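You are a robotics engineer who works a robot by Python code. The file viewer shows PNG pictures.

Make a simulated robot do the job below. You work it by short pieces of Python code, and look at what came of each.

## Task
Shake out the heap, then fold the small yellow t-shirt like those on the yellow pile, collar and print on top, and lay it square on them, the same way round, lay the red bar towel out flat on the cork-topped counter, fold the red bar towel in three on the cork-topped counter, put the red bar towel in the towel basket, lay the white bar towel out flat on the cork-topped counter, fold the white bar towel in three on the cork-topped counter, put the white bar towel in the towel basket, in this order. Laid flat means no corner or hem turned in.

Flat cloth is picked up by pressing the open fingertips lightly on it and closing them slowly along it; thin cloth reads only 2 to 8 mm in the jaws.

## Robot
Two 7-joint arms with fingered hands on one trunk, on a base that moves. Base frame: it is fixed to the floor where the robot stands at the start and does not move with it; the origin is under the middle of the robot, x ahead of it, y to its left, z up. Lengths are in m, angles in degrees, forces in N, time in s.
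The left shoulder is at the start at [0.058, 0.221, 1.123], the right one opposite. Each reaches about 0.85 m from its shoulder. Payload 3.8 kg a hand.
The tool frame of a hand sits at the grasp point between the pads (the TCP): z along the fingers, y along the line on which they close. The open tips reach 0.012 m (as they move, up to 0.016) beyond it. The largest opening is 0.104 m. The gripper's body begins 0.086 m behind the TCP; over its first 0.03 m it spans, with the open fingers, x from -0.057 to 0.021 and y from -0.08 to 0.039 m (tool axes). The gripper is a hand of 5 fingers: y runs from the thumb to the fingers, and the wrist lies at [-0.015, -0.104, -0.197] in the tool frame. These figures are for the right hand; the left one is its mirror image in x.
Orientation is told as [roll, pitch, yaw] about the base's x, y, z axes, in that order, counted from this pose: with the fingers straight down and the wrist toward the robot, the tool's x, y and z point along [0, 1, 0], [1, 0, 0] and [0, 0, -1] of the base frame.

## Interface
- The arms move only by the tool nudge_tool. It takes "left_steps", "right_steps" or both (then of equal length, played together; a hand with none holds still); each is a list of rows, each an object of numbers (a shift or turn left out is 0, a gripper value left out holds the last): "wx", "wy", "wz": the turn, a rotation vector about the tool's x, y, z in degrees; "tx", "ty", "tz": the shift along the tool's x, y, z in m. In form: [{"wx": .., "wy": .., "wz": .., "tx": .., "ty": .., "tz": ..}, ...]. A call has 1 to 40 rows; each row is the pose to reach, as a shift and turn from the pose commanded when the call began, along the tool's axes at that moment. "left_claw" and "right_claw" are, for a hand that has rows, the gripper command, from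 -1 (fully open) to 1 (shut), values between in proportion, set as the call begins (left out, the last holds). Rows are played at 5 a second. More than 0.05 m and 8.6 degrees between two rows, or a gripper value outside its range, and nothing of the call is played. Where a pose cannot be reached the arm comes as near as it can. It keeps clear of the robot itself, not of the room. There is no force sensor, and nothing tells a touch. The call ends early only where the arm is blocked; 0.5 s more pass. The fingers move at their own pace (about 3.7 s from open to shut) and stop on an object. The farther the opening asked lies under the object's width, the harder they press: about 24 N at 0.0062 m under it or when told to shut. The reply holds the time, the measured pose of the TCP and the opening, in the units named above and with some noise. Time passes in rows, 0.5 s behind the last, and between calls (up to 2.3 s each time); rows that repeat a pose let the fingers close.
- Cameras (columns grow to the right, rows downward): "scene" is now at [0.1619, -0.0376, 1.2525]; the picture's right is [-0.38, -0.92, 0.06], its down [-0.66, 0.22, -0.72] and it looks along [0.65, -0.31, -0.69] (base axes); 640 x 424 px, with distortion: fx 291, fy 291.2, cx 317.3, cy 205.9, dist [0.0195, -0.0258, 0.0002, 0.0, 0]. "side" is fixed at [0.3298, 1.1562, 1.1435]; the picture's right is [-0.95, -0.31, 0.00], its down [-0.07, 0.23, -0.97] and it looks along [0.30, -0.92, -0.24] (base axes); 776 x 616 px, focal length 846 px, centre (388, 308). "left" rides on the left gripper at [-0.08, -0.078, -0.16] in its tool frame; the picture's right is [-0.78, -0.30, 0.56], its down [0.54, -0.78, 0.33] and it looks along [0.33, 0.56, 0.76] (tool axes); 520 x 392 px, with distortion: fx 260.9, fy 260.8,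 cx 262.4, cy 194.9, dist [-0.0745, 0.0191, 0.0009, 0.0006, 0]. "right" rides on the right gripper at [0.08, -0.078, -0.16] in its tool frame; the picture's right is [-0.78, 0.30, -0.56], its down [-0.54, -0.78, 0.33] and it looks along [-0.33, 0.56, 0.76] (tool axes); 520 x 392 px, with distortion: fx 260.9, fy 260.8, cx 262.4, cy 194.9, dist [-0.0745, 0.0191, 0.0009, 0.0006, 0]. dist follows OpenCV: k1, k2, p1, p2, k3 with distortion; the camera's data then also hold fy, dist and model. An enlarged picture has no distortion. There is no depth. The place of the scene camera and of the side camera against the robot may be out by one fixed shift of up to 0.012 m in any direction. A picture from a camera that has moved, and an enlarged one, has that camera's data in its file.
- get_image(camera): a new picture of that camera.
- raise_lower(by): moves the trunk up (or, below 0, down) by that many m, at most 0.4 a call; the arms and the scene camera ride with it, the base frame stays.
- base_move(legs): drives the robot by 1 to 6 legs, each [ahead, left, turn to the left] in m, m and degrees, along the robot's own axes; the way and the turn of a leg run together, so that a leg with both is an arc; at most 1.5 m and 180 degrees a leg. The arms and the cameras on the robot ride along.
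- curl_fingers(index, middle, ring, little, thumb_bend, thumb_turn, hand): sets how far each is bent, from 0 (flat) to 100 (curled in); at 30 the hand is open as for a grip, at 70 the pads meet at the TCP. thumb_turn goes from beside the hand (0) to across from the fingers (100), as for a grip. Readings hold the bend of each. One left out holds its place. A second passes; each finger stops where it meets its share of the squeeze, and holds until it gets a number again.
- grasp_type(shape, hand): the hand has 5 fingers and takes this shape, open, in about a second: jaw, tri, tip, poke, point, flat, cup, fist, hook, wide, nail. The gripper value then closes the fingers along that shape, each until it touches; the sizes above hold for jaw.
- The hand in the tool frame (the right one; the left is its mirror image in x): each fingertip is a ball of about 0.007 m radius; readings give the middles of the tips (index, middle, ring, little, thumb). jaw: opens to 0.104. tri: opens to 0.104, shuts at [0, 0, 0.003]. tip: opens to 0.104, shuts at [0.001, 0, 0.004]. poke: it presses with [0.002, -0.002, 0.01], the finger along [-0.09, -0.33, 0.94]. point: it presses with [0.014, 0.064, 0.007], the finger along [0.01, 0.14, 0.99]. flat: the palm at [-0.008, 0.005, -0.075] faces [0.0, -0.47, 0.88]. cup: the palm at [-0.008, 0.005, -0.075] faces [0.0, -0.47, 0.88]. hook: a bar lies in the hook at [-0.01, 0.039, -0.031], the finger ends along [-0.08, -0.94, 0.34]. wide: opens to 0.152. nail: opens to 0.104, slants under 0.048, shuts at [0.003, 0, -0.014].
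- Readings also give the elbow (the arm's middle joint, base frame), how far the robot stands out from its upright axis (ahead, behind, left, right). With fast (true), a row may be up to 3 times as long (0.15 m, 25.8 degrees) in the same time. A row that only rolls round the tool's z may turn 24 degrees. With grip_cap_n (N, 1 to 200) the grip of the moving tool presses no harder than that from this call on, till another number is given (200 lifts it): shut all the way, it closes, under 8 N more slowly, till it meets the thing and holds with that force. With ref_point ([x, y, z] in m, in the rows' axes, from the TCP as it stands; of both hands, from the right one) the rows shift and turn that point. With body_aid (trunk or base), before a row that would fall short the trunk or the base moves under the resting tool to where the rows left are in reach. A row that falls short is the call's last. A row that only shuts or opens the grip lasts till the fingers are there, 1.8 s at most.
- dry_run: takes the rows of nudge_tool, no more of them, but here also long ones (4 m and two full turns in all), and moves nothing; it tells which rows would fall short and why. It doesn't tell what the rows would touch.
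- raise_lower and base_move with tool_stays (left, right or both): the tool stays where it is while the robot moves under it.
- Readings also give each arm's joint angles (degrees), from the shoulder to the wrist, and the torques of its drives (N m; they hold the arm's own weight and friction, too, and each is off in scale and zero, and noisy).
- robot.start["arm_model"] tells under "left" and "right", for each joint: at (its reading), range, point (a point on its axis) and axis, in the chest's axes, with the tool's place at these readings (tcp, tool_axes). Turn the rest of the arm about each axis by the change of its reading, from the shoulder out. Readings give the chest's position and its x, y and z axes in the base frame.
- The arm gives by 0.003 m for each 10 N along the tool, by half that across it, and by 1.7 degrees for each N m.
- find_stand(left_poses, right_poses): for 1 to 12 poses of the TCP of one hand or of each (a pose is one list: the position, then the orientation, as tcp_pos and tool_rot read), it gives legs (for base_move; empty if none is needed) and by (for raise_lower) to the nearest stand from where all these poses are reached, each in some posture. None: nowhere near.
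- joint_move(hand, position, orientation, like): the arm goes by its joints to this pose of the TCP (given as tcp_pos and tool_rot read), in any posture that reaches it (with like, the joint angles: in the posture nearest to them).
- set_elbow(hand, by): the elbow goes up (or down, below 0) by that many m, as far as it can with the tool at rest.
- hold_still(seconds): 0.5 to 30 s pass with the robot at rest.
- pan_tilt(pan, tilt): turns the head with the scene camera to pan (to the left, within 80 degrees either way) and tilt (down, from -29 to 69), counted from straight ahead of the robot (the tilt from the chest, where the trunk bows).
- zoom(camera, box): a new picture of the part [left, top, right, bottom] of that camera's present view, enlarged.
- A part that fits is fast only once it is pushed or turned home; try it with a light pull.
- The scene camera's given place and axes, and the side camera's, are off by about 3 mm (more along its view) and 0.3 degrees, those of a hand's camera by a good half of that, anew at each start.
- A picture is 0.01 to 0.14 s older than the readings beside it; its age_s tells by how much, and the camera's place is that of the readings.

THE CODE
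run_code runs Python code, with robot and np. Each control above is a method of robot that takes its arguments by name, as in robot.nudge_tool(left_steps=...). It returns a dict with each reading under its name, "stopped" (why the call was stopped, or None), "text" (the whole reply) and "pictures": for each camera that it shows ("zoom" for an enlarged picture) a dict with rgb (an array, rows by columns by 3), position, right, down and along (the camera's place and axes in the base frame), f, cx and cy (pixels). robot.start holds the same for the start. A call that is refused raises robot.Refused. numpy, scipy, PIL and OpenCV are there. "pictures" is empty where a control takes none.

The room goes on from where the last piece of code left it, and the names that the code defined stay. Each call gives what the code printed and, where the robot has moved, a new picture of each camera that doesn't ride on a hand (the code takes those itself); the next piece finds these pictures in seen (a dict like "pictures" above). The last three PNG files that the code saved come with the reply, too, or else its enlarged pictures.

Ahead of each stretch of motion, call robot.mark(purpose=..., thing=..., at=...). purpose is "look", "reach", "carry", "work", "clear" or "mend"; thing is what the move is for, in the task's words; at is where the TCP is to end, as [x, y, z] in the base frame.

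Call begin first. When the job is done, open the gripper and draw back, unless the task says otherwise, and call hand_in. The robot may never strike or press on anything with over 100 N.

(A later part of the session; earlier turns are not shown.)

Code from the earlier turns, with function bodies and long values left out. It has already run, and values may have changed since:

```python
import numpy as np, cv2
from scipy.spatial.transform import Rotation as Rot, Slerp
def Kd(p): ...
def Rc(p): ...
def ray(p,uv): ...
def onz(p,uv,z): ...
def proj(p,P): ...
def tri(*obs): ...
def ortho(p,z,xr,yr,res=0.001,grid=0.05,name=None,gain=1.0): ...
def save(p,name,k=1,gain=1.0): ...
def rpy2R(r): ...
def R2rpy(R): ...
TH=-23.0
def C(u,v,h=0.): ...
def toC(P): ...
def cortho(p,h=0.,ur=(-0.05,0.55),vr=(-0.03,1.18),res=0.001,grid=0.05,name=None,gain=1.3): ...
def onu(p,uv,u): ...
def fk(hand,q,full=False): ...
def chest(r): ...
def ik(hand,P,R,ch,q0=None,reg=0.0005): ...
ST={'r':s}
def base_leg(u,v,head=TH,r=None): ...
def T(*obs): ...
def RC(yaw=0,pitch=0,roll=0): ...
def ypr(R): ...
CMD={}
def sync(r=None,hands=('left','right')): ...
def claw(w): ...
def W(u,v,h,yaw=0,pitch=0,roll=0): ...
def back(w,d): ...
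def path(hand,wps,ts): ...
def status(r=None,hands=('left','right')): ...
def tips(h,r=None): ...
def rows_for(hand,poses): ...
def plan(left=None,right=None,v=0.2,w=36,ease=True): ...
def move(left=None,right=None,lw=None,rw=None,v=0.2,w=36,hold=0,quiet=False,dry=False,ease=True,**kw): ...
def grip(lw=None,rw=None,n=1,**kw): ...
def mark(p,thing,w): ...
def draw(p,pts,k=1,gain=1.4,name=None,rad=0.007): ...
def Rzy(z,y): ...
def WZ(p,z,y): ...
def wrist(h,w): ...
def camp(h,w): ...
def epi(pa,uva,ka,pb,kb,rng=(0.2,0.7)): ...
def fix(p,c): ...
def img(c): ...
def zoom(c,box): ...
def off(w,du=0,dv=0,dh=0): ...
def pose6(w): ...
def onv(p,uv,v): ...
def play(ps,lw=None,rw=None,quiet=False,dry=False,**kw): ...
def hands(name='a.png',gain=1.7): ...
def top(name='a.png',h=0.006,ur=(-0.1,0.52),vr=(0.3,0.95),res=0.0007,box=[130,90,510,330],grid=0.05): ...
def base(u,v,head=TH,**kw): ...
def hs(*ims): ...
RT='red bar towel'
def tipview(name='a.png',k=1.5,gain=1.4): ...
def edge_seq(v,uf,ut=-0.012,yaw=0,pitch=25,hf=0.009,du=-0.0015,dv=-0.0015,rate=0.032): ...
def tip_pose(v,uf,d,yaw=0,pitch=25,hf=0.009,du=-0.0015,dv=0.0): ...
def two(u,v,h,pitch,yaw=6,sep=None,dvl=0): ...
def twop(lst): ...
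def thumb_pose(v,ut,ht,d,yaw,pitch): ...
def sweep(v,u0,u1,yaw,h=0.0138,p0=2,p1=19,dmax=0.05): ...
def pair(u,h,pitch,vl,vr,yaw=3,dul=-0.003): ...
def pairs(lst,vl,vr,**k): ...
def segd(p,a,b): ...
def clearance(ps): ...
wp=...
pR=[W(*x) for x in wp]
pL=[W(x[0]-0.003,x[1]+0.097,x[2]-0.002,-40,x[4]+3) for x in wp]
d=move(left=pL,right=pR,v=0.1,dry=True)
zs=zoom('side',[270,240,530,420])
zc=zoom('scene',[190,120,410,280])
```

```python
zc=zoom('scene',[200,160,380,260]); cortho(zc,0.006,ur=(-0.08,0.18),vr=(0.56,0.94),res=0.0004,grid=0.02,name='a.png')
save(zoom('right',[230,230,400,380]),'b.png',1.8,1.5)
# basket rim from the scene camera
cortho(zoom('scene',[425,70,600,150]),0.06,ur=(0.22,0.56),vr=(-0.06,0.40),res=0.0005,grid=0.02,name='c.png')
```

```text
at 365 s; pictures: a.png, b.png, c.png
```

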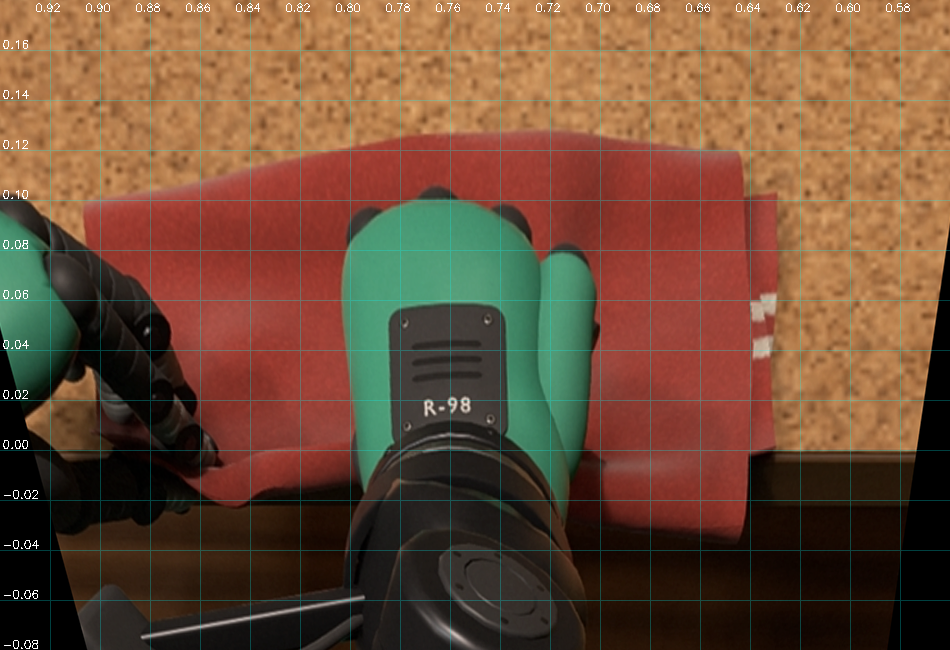

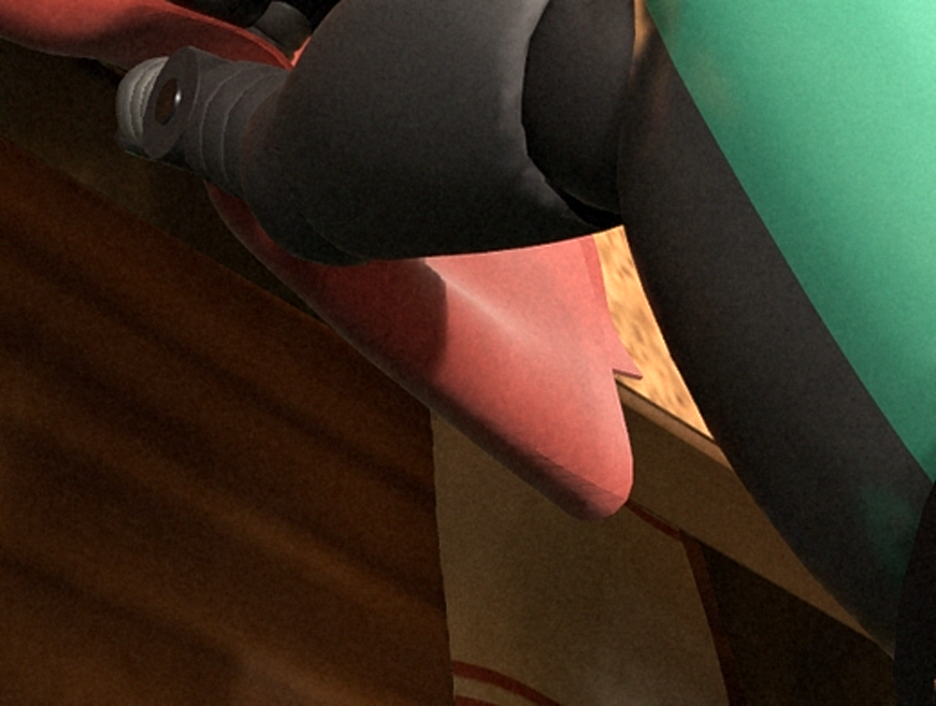

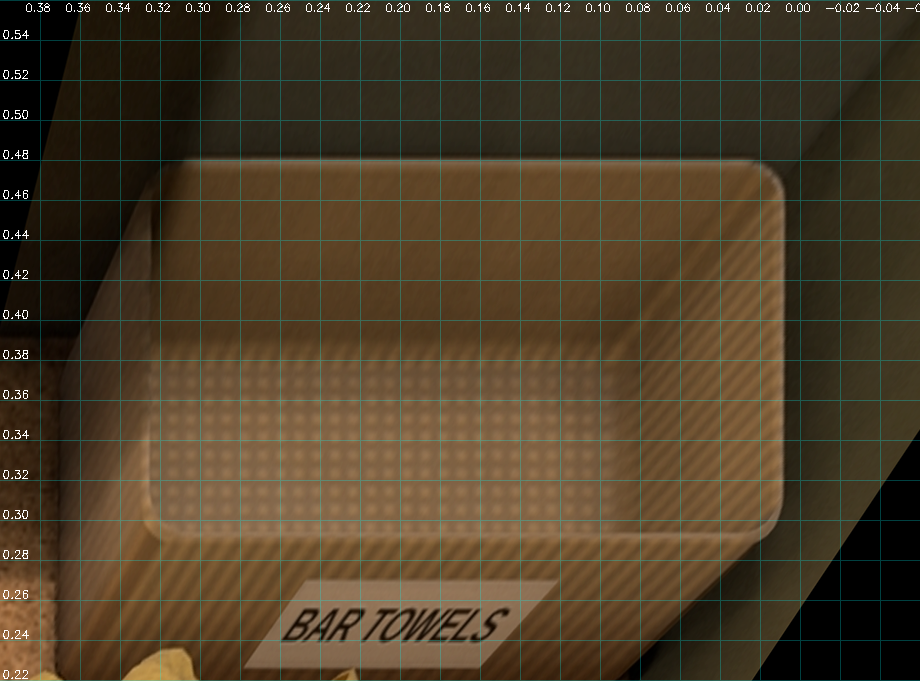

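```python
pR=[tip_pose(0.759,0.004,0.026,3,32,0.021,du=0.001),tip_pose(0.759,0.010,0.038,2,39,0.023,du=0.001),tip_pose(0.756,0.016,0.050,1,45,0.025,du=0.001),tip_pose(0.745,0.023,0.062,0,48,0.026,du=0.001),
    tip_pose(0.725,0.028,0.066,0,48,0.025,du=0.001),tip_pose(0.702,0.028,0.066,0,48,0.024,du=0.001),tip_pose(0.683,0.028,0.066,0,48,0.022,du=0.001),tip_pose(0.675,0.028,0.066,0,47,0.016,du=0.001),tip_pose(0.675,0.028,0.066,0,46,0.0112,du=0.001)]
d=play({'right':pR},dry=True); print(d['text'][:330].split('\n')[0])
assert 'every row' in d['text']
mark('mend',RT,pR[-1])
r=play({'right':pR},rw=0.051)
print(tips('right')[[0,1,2,4]])
save(np.hstack([img('left')['rgb'],img('right')['rgb']]),'b.png',1.5,1.3)
zc=zoom('scene',[200,160,380,260]); cortho(zc,0.006,ur=(-0.08,0.18),vr=(0.56,0.94),res=0.0004,grid=0.02,name='a.png')
save(zoom('side',[330,270,560,410]),'side0.png',1.3,1.6)
```

```text
dry 9 rows: every row is in reach
right 
every row is in reach
t 367.5
right tcp [ 0.0029  0.6741 -0.0094] ypr [-0.1 46.  -0.2] err [-0.9 -0.6  0.7] open 0.0513 elb [-0.35  0.36  0.08] q [34, 28, -69, 106, -50, -68, 88]
[[ 0.029   0.6804  0.0114]
 [ 0.0284  0.662   0.0123]
 [ 0.0259  0.6473  0.0147]
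 [-0.0184  0.6743 -0.0358]]
at 368 s; pictures: scene, side, b.png, a.png, side0.png
```

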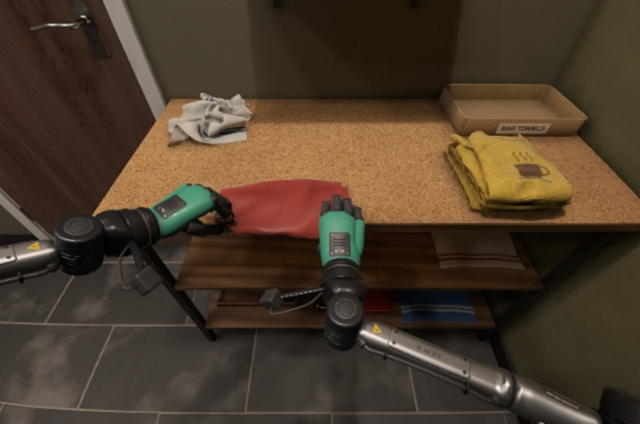

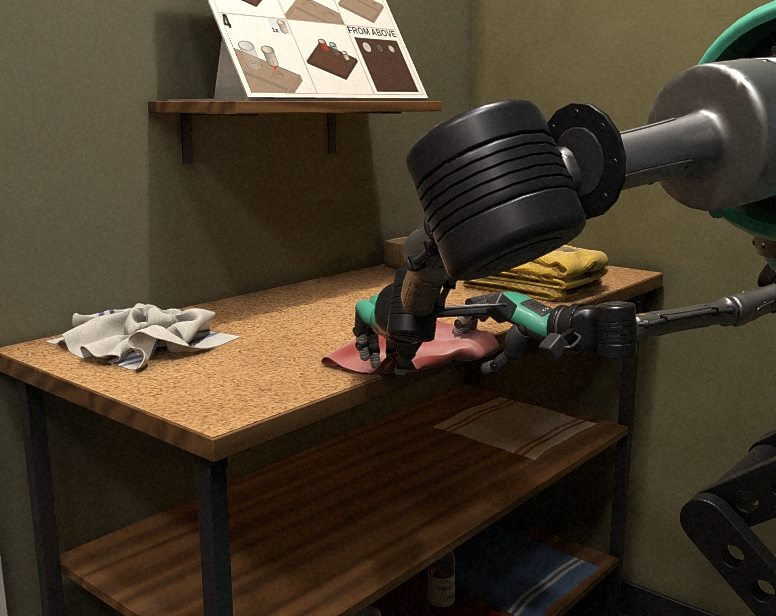

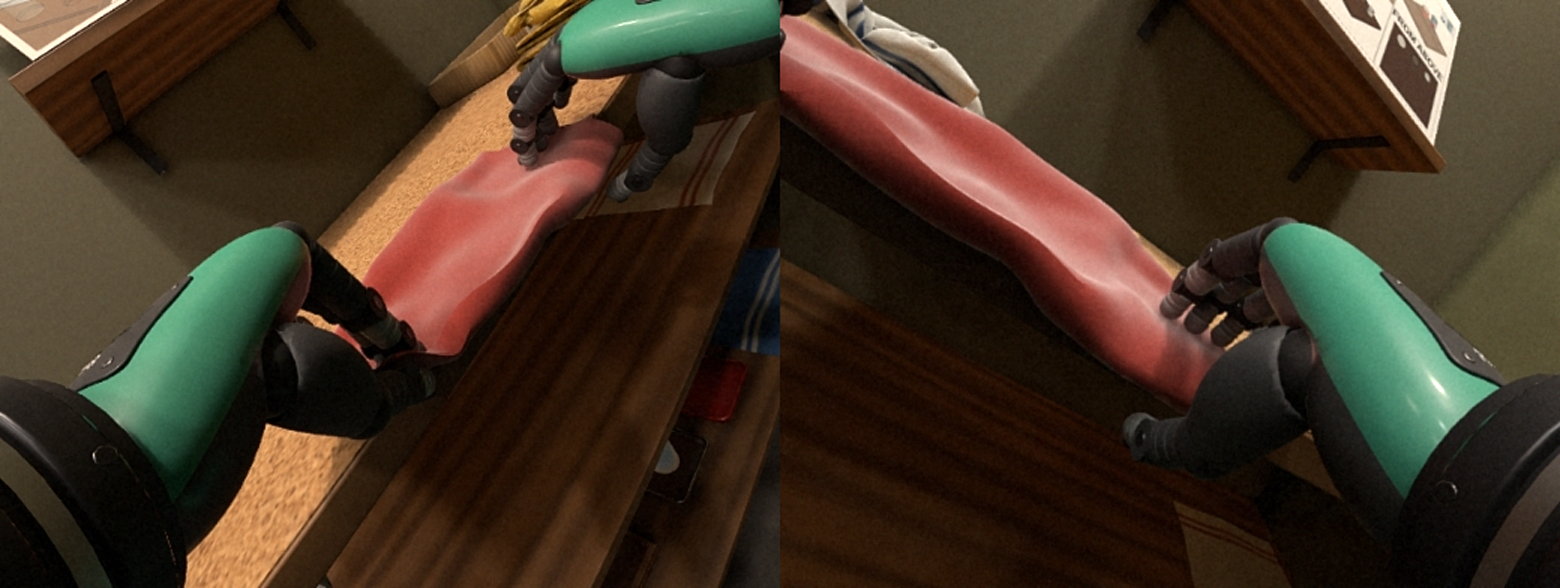

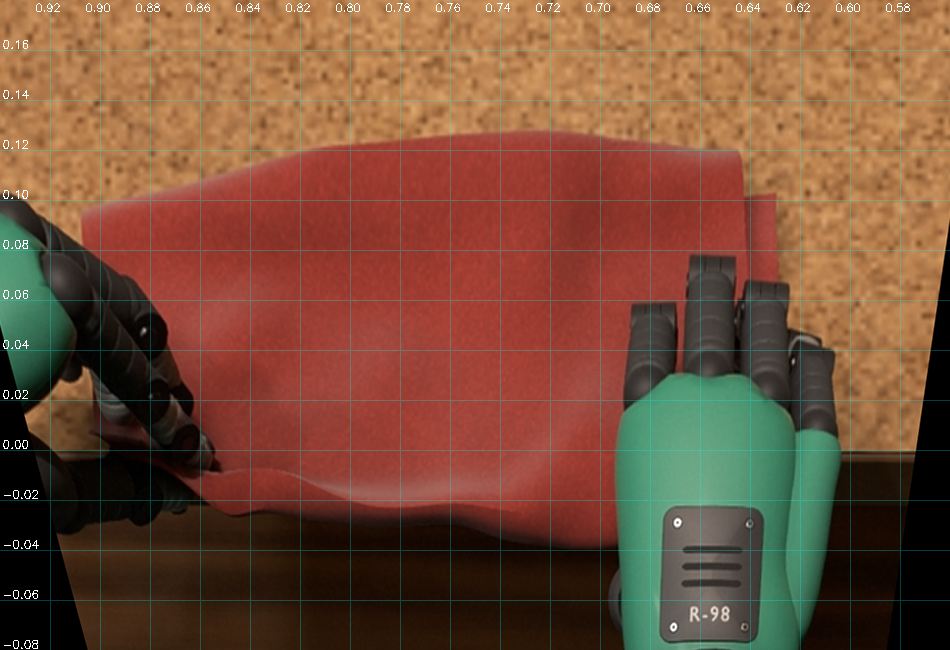

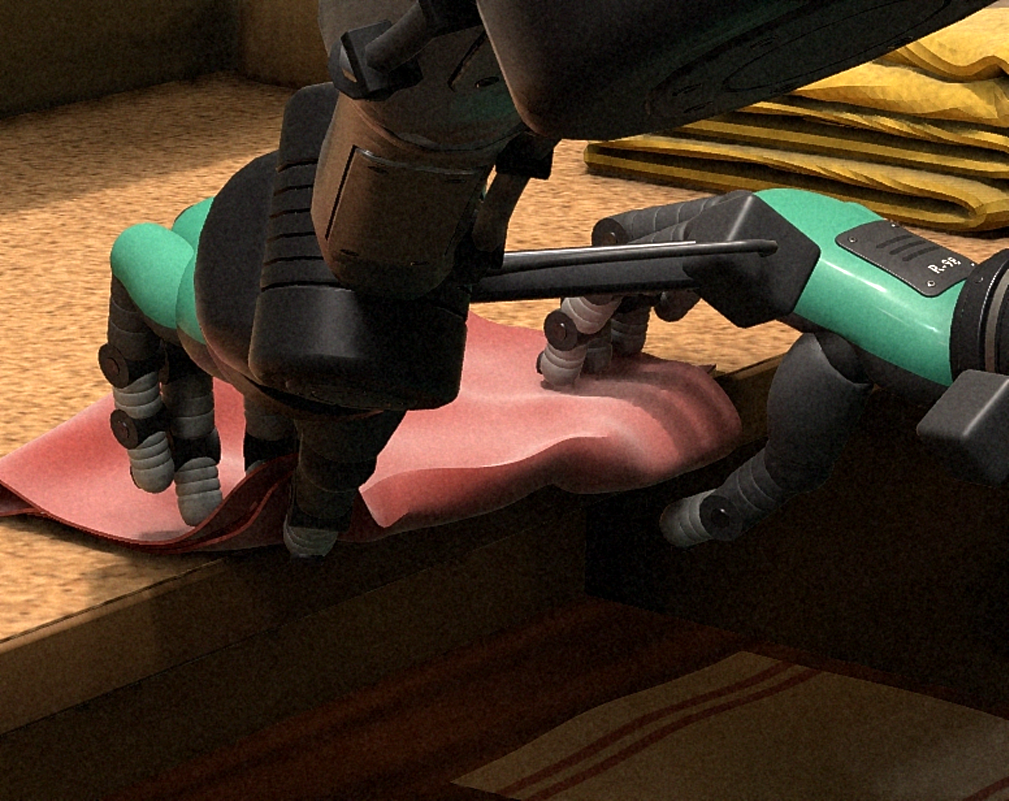

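```python
import inspect
status()
print('tipsL',tips('left').round(4)); print('tipsR',tips('right').round(4))
print(toC(CMD['left'][0]),ypr(CMD['left'][1]),toC(CMD['right'][0]),ypr(CMD['right'][1]))
save(img('scene'),'a.png',1.6,1.3)
save(np.hstack([img('left')['rgb'],img('right')['rgb']]),'b.png',1.3,1.5)
save(img('side'),'c.png',1.2,1.2)
print(ST['r'].keys())
```

```text
left tcp [-0.0113  0.8572  0.0193] ypr [-40.2  30.1   0.2] err [-0.2  0.3  1.3] open 0.0 elb [-0.37  1.19  0.28] q [81, 73, -102, 115, -28, -7, 102]
right tcp [ 0.0029  0.6741 -0.0094] ypr [-0.1 46.  -0.2] err [-0.9 -0.6  0.7] open 0.0513 elb [-0.35  0.36  0.08] q [34, 28, -69, 106, -50, -68, 88]
tipsL [[-0.0104  0.8494  0.0165]
 [-0.0029  0.8603  0.0162]
 [ 0.0073  0.8779  0.0181]
 [ 0.0118  0.8918  0.0314]
 [-0.0189  0.8589  0.0109]]
tipsR [[ 0.029   0.6804  0.0114]
 [ 0.0284  0.662   0.0123]
 [ 0.0259  0.6473  0.0147]
 [ 0.0184  0.6314  0.0244]
 [-0.0184  0.6743 -0.0358]]
[-0.011  0.857  0.018] [-40.  30.  -0.] [ 0.0036  0.675  -0.0101] [ 0. 46. -0.]
dict_keys(['stopped', 'text', 't', 'left_tcp_pos', 'left_tool_rot', 'left_opening', 'left_shape', 'left_bend', 'left_fingertips', 'left_joint angles', 'left_joint torques', 'left_elbow', 'right_tcp_pos', 'right_tool_rot', 'right_opening', 'right_shape', 'right_bend', 'right_fingertips', 'right_joint angles', 'right_joint torques', 'right_elbow', "right joints allow a turn about the tool's z of", 'trunk travel left (down, up)', 'robot x, y, heading', 'stands out', 'chest position', 'chest axes', 'head pan, tilt', 'pictures'])
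at 368 s; pictures: a.png, b.png, c.png
```

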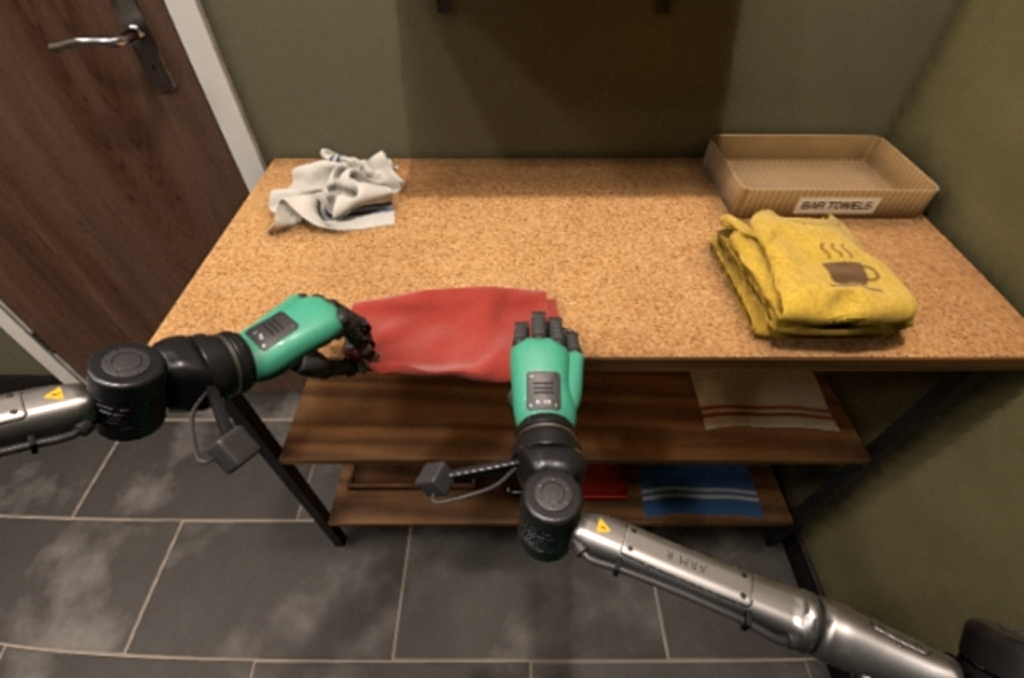

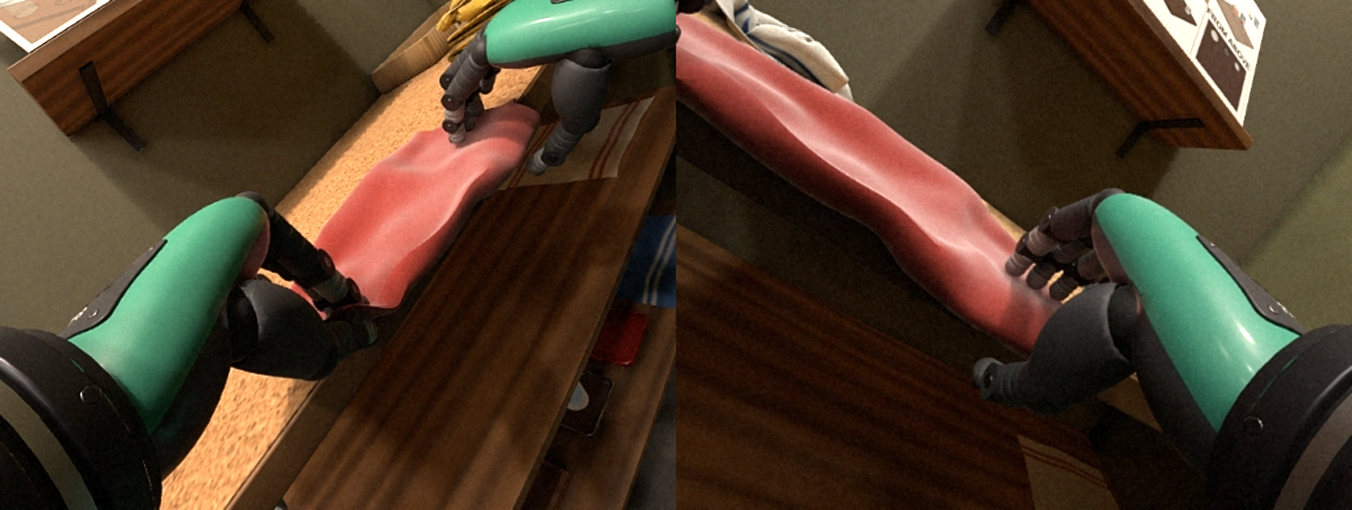

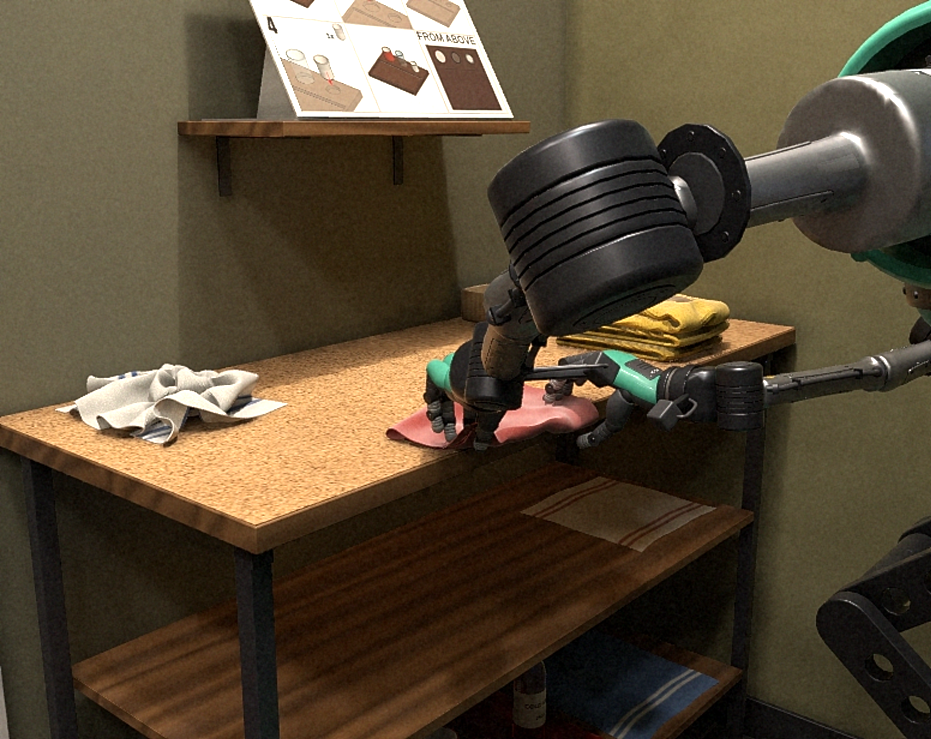

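```python
N=8; seqR=[]; seqL=[]
for i in range(1,N+1):
    f=i/N; d=max(0.016,0.066-0.0064*i); p=46-18*f; ut=-0.0178+0.0028*min(1,f*2)
    uf=ut+d*np.cos(np.radians(p))
    seqR.append(tip_pose(0.675,uf,d,0,p,0.0112,du=0.001))
    seqL.append(W(-0.011-(0.028-uf)*0.85,0.857,0.018,-40,30))
    print(round(d,4),round(p,1),round(uf,4))
for k in (0.001,0.002):
    seqR.append(tip_pose(0.675,uf-k,0.016,0,28,0.0112+k,du=0.001)); seqL.append(seqL[-1])
d=play({'left':seqL,'right':seqR},dry=True); print(d['text'][:300])
if 'every row' in d['text']:
    mark('reach',RT,seqR[-1])
    play({'left':seqL,'right':seqR},rw=0)
    save(np.hstack([img('left')['rgb'],img('right')['rgb']]),'b.png',1.3,1.5)
    save(zoom('scene',[160,130,440,290]),'a.png',1.4,1.3)
    print(tips('right').round(4))
```

```text
0.0596 43.8 0.026
0.0532 41.5 0.0234
0.0468 39.2 0.0205
0.0404 37.0 0.0173
0.034 34.8 0.0129
0.0276 32.5 0.0083
0.0212 30.2 0.0033
0.016 28.0 -0.0009
dry 10 rows: every row is in reach
left 
every row is in reach
left fingertips at the last pose, as now bent (base frame): [[0.609, 0.163, 0.818], [0.62, 0.17, 0.817], [0.637, 0.183, 0.82], [0.647, 0.194, 0.832], [0.606, 0.175, 0.812]]
right fingertips at the last pose, as now bent (base frame): [[0.594, -0.013, 0.827], [0.587, -0.029, 0.8
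t 370.0
left tcp [-0.036   0.857   0.0177] ypr [-40.2  30.1   0.2] err [-0.4  0.1 -0.3] open 0.0 elb [-0.38  1.19  0.29] q [81, 76, -105, 120, -34, -9, 106]
right tcp [-0.011   0.6746  0.0144] ypr [ 0.3 28.  -0.3] err [-0.5 -0.2  1.9] open 0.0 elb [-0.33  0.37  0.09] q [38, 27, -62, 116, -22, -76, 68]
[[-0.0061  0.6813  0.0122]
 [-0.0038  0.6634  0.0127]
 [-0.0111  0.6467  0.0144]
 [-0.0149  0.632   0.0259]
 [-0.0203  0.6744  0.0049]]
at 370 s; pictures: scene, side, b.png, a.png
```

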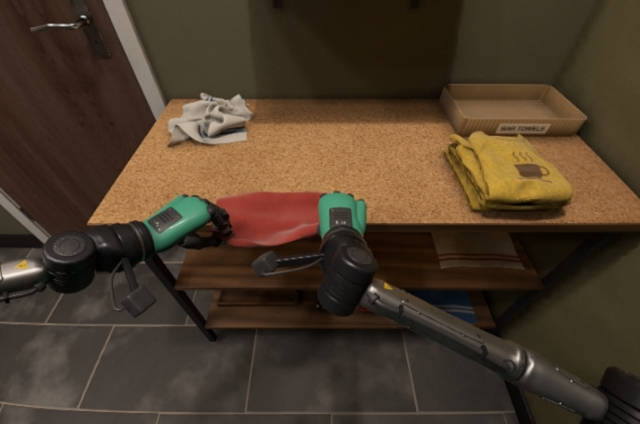

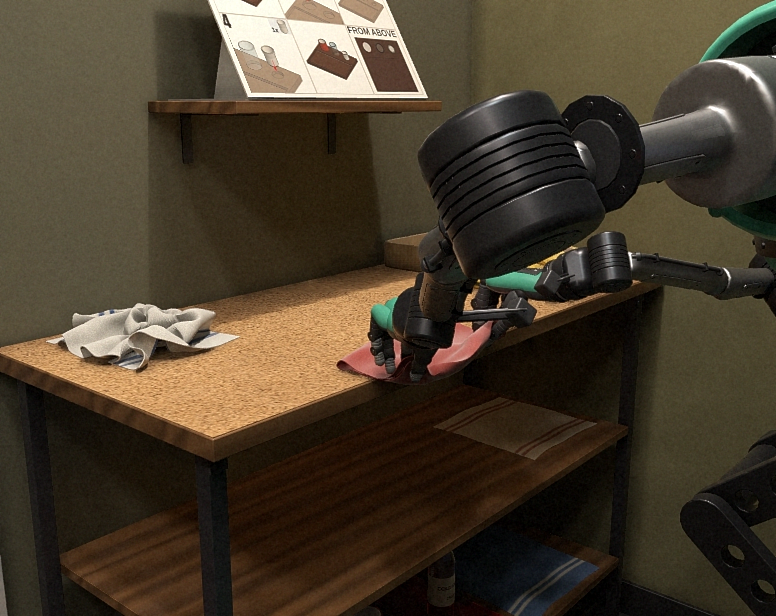

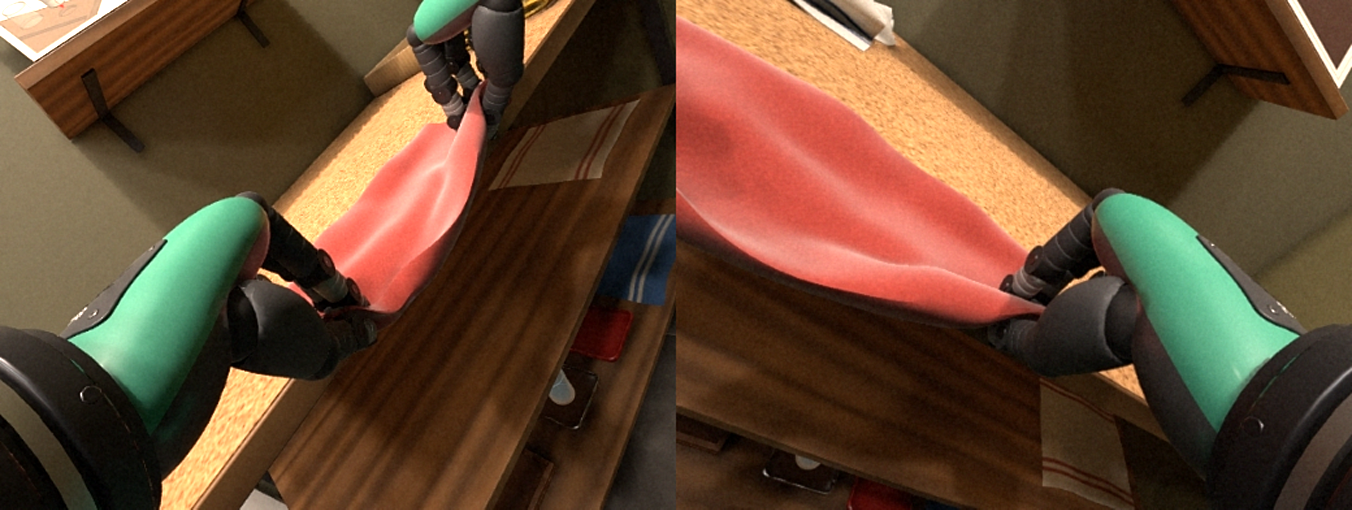

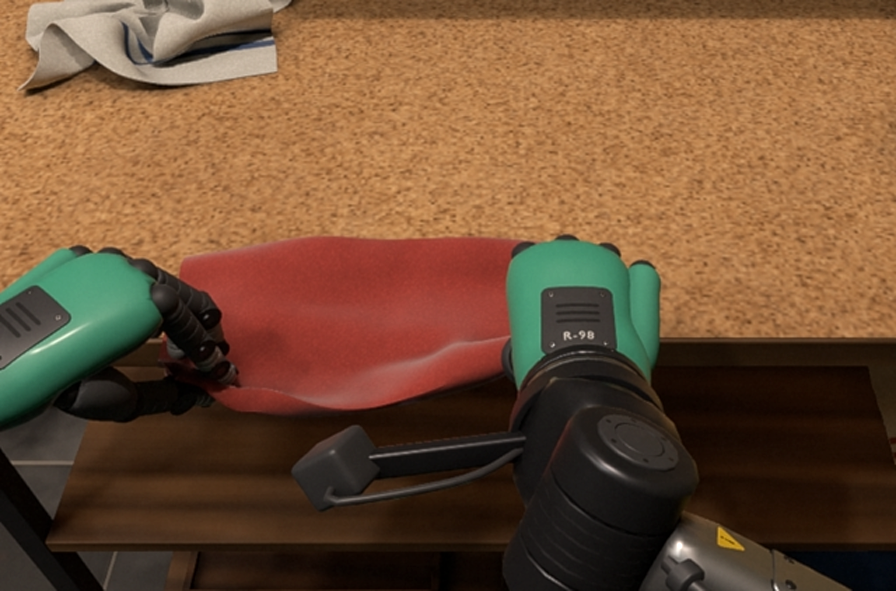

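```python
def chest_at(bu,bv,dh=0,dz=0):
    r=ST['r']; x,y,h=r['robot x, y, heading']; cp=np.array(r['chest position']); cR=np.array(r['chest axes']).T
    Rz=Rot.from_euler('z',TH+dh-h,degrees=True).as_matrix()
    b=C(bu,bv); return np.r_[b[:2],0]+Rz@(cp-[x,y,0])+[0,0,dz],Rz@cR
def armpts(h,q,ch):
    P,T_,pts=fk(h,q,True); return [toC(ch[0]+ch[1]@p) for p in pts]
r=ST['r']; ch0=(np.array(r['chest position']),np.array(r['chest axes']).T)
for h in ('left','right'):
    pts=armpts(h,r[h+'_joint angles'],ch0); print(h,np.round(pts,3).tolist(),toC(r[h+'_elbow']))
def simpath(h,poses,ch,q):
    out=[]
    for w_ in poses:
        q,e,a=ik(h,w_[0],w_[1],ch,q,reg=0.005); out.append((q,e,a,armpts(h,q,ch)))
    return out
for bu,bv,dh in [(-0.325,0.41,0),(-0.33,0.46,-8),(-0.33,0.45,0),(-0.33,0.5,-12)]:
    ch=chest_at(bu,bv,dh); print('base',bu,bv,dh)
    for h,ws in (('left',[W(0.42,0.258,0.19,-35,45),W(0.43,0.258,0.12,-35,45),W(0.355,0.258,0.04,-35,15)]),('right',[W(0.42,0.076,0.165,-5,45),W(0.455,0.076,0.11,-5,45),W(0.38,0.076,0.035,-5,15)])):
        for q,e,a,pts in simpath(h,ws,ch,r[h+'_joint angles']): print(' ',h,np.round(q).astype(int),round(e,4),'elb',pts[3].round(2),'wr',pts[5].round(2))
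```

```text
left [[-0.474, 0.849, 0.322], [-0.474, 0.918, 0.322], [-0.454, 1.003, 0.316], [-0.384, 1.194, 0.285], [-0.304, 1.143, 0.231], [-0.172, 0.99, 0.136], [-0.133, 0.957, 0.115]] [-0.3832  1.1944  0.2851]
right [[-0.475, 0.544, 0.322], [-0.475, 0.475, 0.322], [-0.438, 0.435, 0.254], [-0.335, 0.365, 0.089], [-0.278, 0.458, 0.09], [-0.196, 0.66, 0.14], [-0.147, 0.66, 0.116]] [-0.3345  0.3653  0.0889]
base -0.325 0.41 0
  left [ 100    4 -105   55   -4  -15  106] 0.0001 elb [0.03 0.62 0.32] wr [0.25 0.39 0.26]
  left [ 86  -1 -91  43 -24 -10 107] 0.0001 elb [0.01 0.6  0.25] wr [0.26 0.39 0.19]
  left [ 85  -1 -87  49  53 -34  30] 0.0001 elb [0.01 0.59 0.25] wr [0.24 0.36 0.2 ]
  right [ 59  51 -48  85   1 -32  64] 0.0 elb [-0.11 -0.03  0.21] wr [0.21 0.08 0.23]
  right [ 58  41 -46  70  -8 -23  67] 0.0 elb [-0.08  0.01  0.18] wr [0.24 0.08 0.18]
  right [ 61  47 -52  76  37 -45  36] 0.0 elb [-0.09 -0.01  0.2 ] wr [0.23 0.07 0.2 ]
base -0.33 0.46 -8
  left [ 100    8 -104   57    0  -21  101] 0.0001 elb [0.05 0.64 0.32] wr [0.25 0.39 0.26]
  left [ 88   4 -95  46 -19 -16 107] 0.0001 elb [0.04 0.62 0.26] wr [0.26 0.39 0.19]
  left [ 87   2 -92  50  51 -35  40] 0.0001 elb [0.04 0.61 0.26] wr [0.24 0.36 0.2 ]
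  right [ 71  42 -58  70   8 -22  60] 0.0001 elb [-0.12  0.03  0.22] wr [0.21 0.08 0.23]
  right [ 69  29 -54  50  -1 -11  59] 0.0 elb [-0.09  0.08  0.2 ] wr [0.24 0.08 0.18]
  right [ 70  35 -57  58  46 -40  21] 0.0 elb [-0.1   0.05  0.21] wr [0.23 0.07 0.2 ]
base -0.33 0.45 0
  left [  99   -6 -107   42   -2  -13  106] 0.0002 elb [0.01 0.61 0.31] wr [0.25 0.39 0.26]
  left [ 82 -15 -74  22 -29  -2  94] 0.0005 elb [-0.01  0.57  0.25] wr [0.26 0.39 0.19]
  left [ 77 -16 -60  32  38 -38  13] 0.0001 elb [-0.02  0.56  0.23] wr [0.24 0.36 0.2 ]
  right [ 62  54 -50  81   5 -26  64] 0.0001 elb [-0.11  0.01  0.22] wr [0.21 0.08 0.23]
  right [ 60  43 -47  64  -4 -17  65] 0.0 elb [-0.09  0.04  0.19] wr [0.24 0.08 0.18]
  right [ 63  49 -53  71  43 -41  29] 0.0 elb [-0.1   0.02  0.21] wr [0.23 0.07 0.2 ]
base -0.33 0.5 -12
  left [  99    8 -102   55    2  -23   98] 0.0001 elb [0.06 0.65 0.31] wr [0.25 0.39 0.26]
  left [ 88   3 -96  43 -17 -18 107] 0.0001 elb [0.05 0.63 0.26] wr [0.26 0.39 0.19]
  left [ 87   0 -89  46  48 -36  42] 0.0001 elb [0.04 0.62 0.26] wr [0.24 0.36 0.2 ]
  right [ 80  38 -71  59  11 -13  63] 0.0001 elb [-0.12  0.07  0.25] wr [0.21 0.08 0.23]
  right [ 79  22 -65  32   7   0  59] 0.0001 elb [-0.08  0.13  0.23] wr [0.24 0.08 0.18]
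  right [ 76  28 -60  44  57 -35   7] 0.0001 elb [-0.1   0.11  0.23] wr [0.23 0.07 0.2 ]
at 370 s; pictures: none, as the robot has not moved
```

```python
L=[W(-0.022,0.853,0.07,-40,33),W(0.03,0.79,0.165,-38,42),W(0.12,0.64,0.205,-36,49),W(0.195,0.514,0.205,-35,52)]
R_=[W(-0.006,0.670,0.056,-1,31),W(0.035,0.606,0.142,-4,41),W(0.12,0.455,0.181,-10,49),W(0.195,0.329,0.181,-14,52)]
ps=plan(L,R_,v=0.18); print(clearance(ps).min(0),len(ps['left']))
d=play(ps,dry=True); print(d['text'][:200])
if 'every row' in d['text']:
    mark('carry',RT,L[-1]); play(ps)
    save(np.hstack([img('left')['rgb'],img('right')['rgb']]),'b.png',1.3,1.5)
    print(ST['r']['stands out'])
```

```text
[0.184 0.11  0.11  0.289] 16
dry 16 rows: every row is in reach
left 
every row is in reach
left fingertips at the last pose, as now bent (base frame): [[0.688, -0.244, 1.008], [0.698, -0.236, 1.006], [0.714, -0.221, 1.007], [0.721, -0.206, 1.017], [0.685, -0.234, 0.998
t 374.1
left tcp [0.1941 0.5137 0.2053] ypr [-35.   51.9   0. ] err [-0.9  0.1  0.3] open 0.0 elb [-0.18  0.9   0.3 ] q [95, 3, -97, 59, -19, -22, 111]
right tcp [0.1942 0.3282 0.1824] ypr [-13.9  51.9  -0.1] err [-1.  -0.5  1.4] open 0.0 elb [-0.33  0.26  0.19] q [50, 52, -38, 92, -16, -39, 75]
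[0.76, 0.37, 0.35, 0.52]
at 375 s; pictures: scene, side, b.png
```

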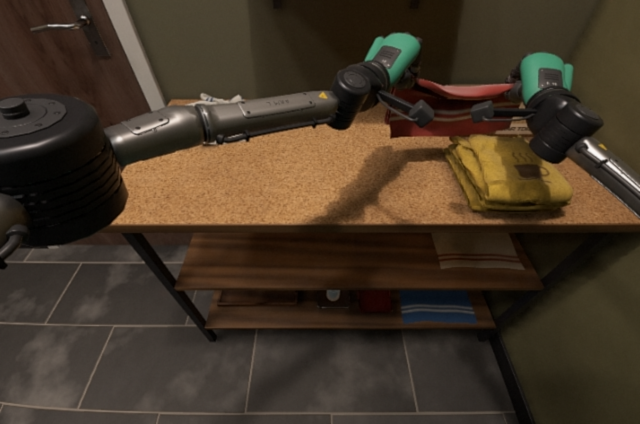

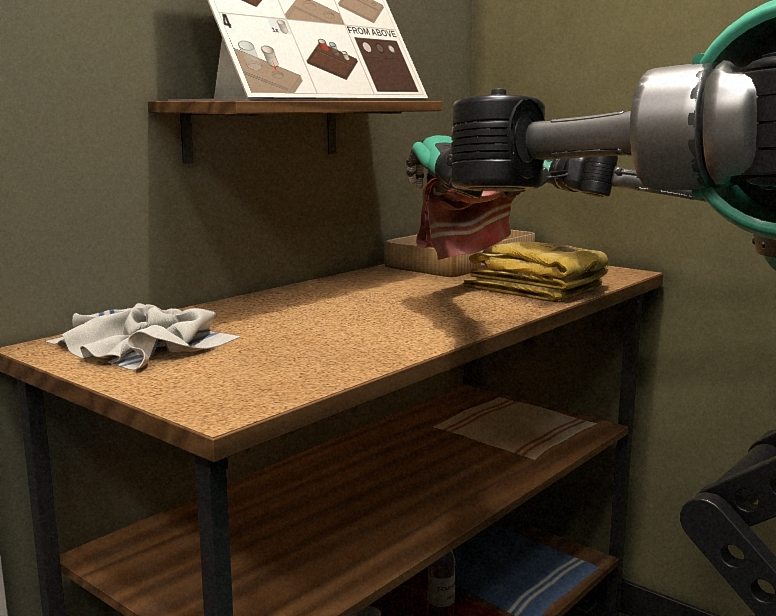

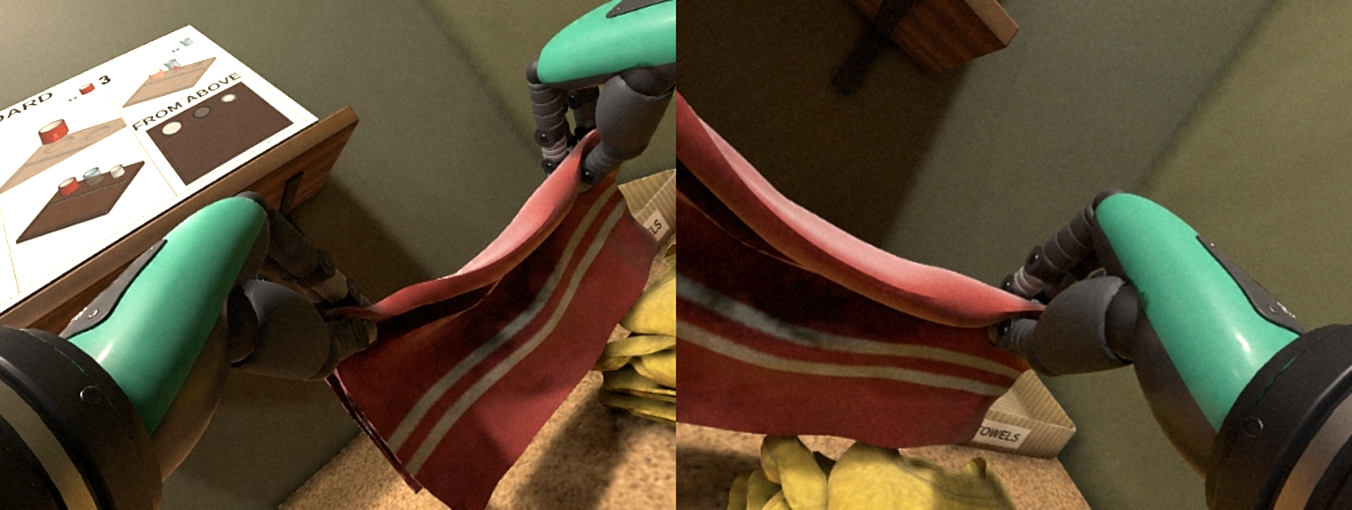

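```python
save(zoom('side',[380,120,580,300]),'a.png',1.3,1.5)
save(zoom('scene',[350,20,600,180]),'c.png',1.4,1.7)
save(zoom('left',[200,180,440,392]),'b.png',1.4,1.9)
r=ST['r']; ch0=(np.array(r['chest position']),np.array(r['chest axes']).T); print(toC(ch0[0]))
pts=armpts('right',r['right_joint angles'],ch0); print(np.round(pts,3))
S_,E_,W_=pts[1],pts[3],pts[5]; ax=(W_-S_)/np.linalg.norm(W_-S_); c_=S_+ax*((E_-S_)@ax); print('centre',c_,'rad',np.linalg.norm(E_-c_))
for a in range(0,100,10):
    for s in (1,-1):
        e=c_+Rot.from_rotvec(ax*np.radians(a*s)).apply(E_-c_)
        if e[2]<=E_[2]+1e-6 and s==1: print(a*s,e.round(3), 'after base',(e+[0.205,-0.256,0]).round(3))
```

```text
[-0.5139  0.6962  0.3295]
[[-0.475  0.544  0.323]
 [-0.475  0.475  0.323]
 [-0.44   0.406  0.282]
 [-0.332  0.257  0.189]
 [-0.224  0.277  0.19 ]
 [-0.023  0.367  0.222]
 [ 0.03   0.354  0.221]]
centre [-0.27128667  0.42638007  0.27762506] rad 0.20045779697892302
0 [-0.332  0.257  0.189] after base [-0.127  0.001  0.189]
10 [-0.333  0.277  0.16 ] after base [-0.128  0.021  0.16 ]
20 [-0.333  0.301  0.134] after base [-0.128  0.045  0.134]
30 [-0.331  0.328  0.113] after base [-0.126  0.072  0.113]
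40 [-0.328  0.359  0.097] after base [-0.123  0.103  0.097]
50 [-0.322  0.392  0.087] after base [-0.117  0.136  0.087]
60 [-0.315  0.426  0.082] after base [-0.11   0.17   0.082]
70 [-0.307  0.46   0.083] after base [-0.102  0.204  0.083]
80 [-0.297  0.493  0.09 ] after base [-0.092  0.237  0.09 ]
90 [-0.287  0.524  0.103] after base [-0.082  0.268  0.103]
at 379 s; pictures: a.png, c.png, b.png
```

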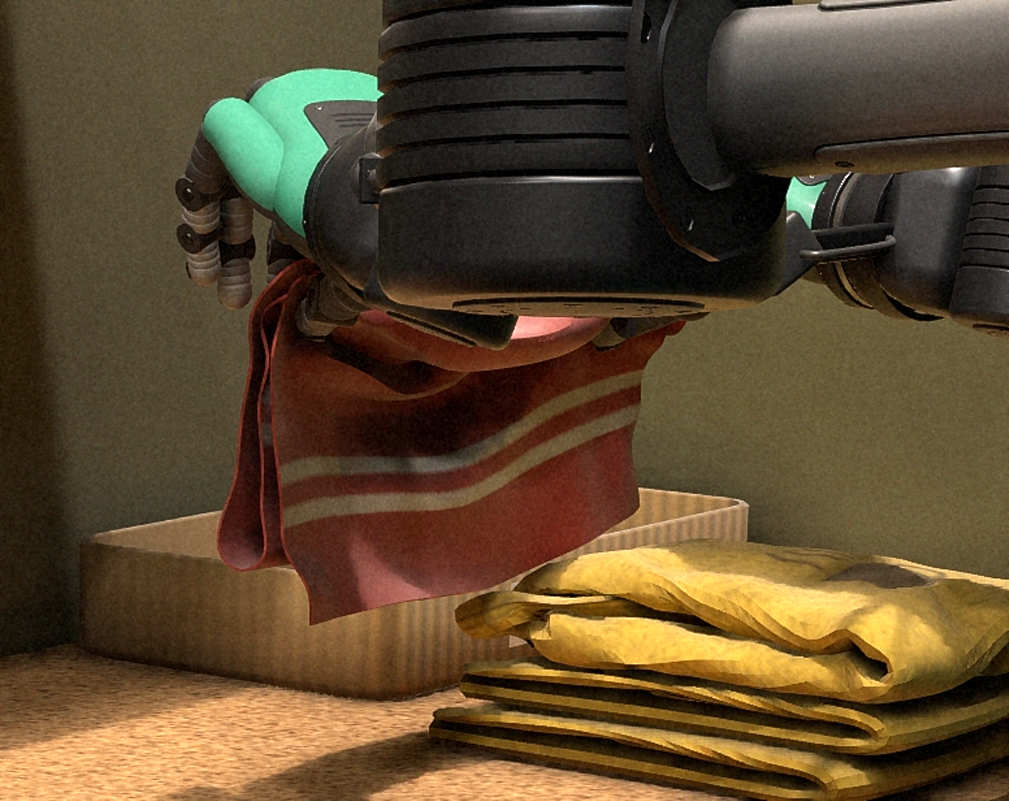

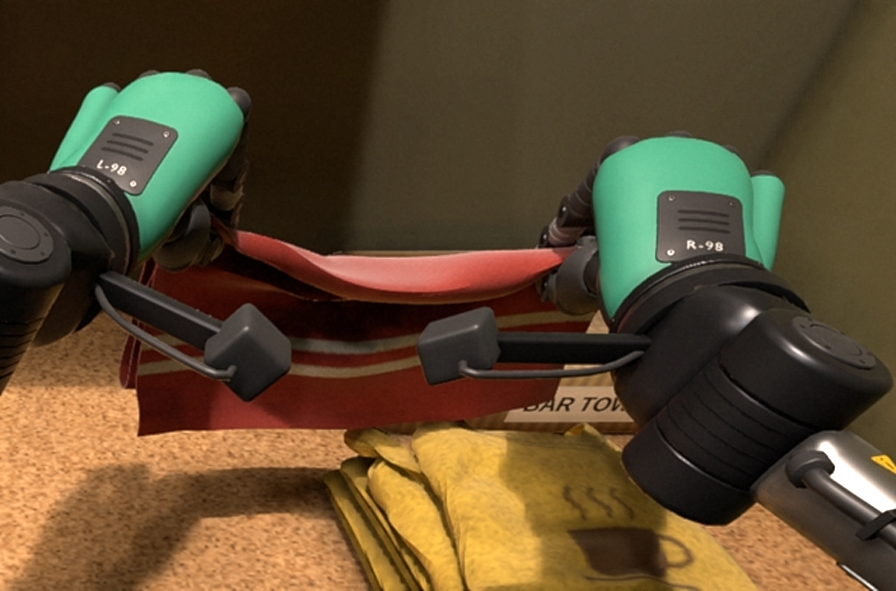

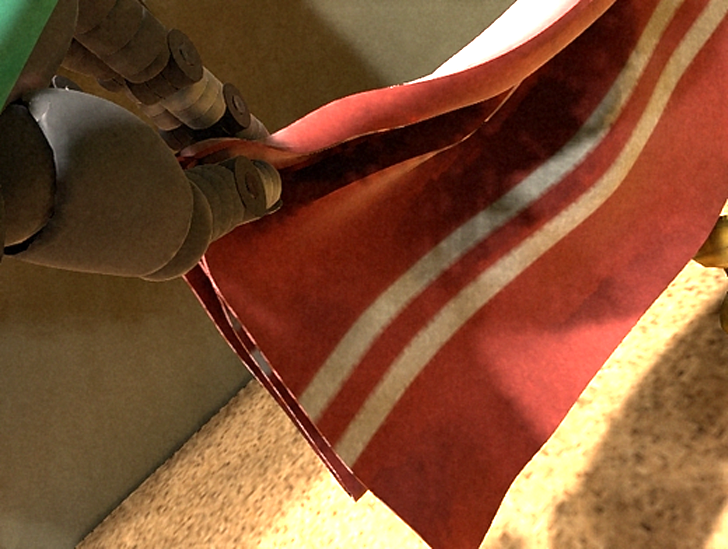

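```python
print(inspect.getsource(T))
ps_=zoom('side',[380,120,580,300]); pc_=zoom('scene',[350,20,600,180]); print(ps_['rgb'].shape,pc_['rgb'].shape)
for nm,a,b in (('hem left',(309,624),(138,435)),('loop left',(240,570),(125,388)),('hem right',(638,510),(560,385))):
    try: print(nm,T([ps_,pc_],[np.array(a)/1.3,np.array(b)/1.4]))
    except Exception as e:
        print(e); print(nm,T((ps_,np.array(a)/1.3),(pc_,np.array(b)/1.4)))
```

```text
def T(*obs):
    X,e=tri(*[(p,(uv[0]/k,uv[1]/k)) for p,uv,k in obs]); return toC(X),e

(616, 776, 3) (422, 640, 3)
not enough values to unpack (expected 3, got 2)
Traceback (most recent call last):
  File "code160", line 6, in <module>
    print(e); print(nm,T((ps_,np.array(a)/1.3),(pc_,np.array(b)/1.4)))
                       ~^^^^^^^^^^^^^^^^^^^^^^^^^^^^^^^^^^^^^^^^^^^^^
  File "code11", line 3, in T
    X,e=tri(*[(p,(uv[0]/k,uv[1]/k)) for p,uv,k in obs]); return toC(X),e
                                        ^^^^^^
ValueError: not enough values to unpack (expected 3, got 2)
at 379 s; pictures: 684_zoom.png, 685_zoom.png
```

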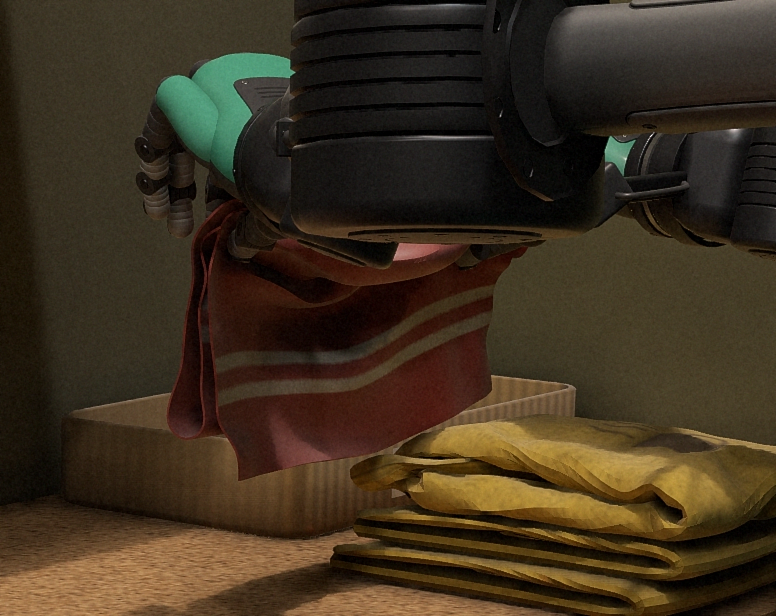

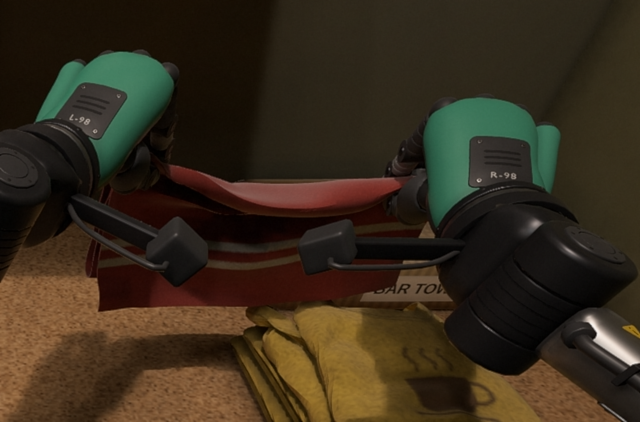

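```python
for nm,a,b in (('hem left',(239,480),(98,311)),('loop left',(186,438),(89,277)),('hem right',(491,393),(400,277))):
    print(nm,T((ps_,a,1),(pc_,b,1)))
pl=img('left'); pr=img('right')
print(T((ps_,(491,393),1),(pr,((968-676)/1.3,440/1.3),1),(pl,(650/1.3,245/1.3),1)))
```

```text
hem left (array([0.1765, 0.5389, 0.0827]), [0.0007, 0.0007])
loop left (array([0.2038, 0.5457, 0.1006]), [0.0003, 0.0003])
hem right (array([0.2117, 0.2616, 0.0917]), [0.003, 0.003])
(array([0.1888, 0.296 , 0.0988]), [0.0033, 0.005, 0.005])
at 379 s; pictures: none, as the robot has not moved
```

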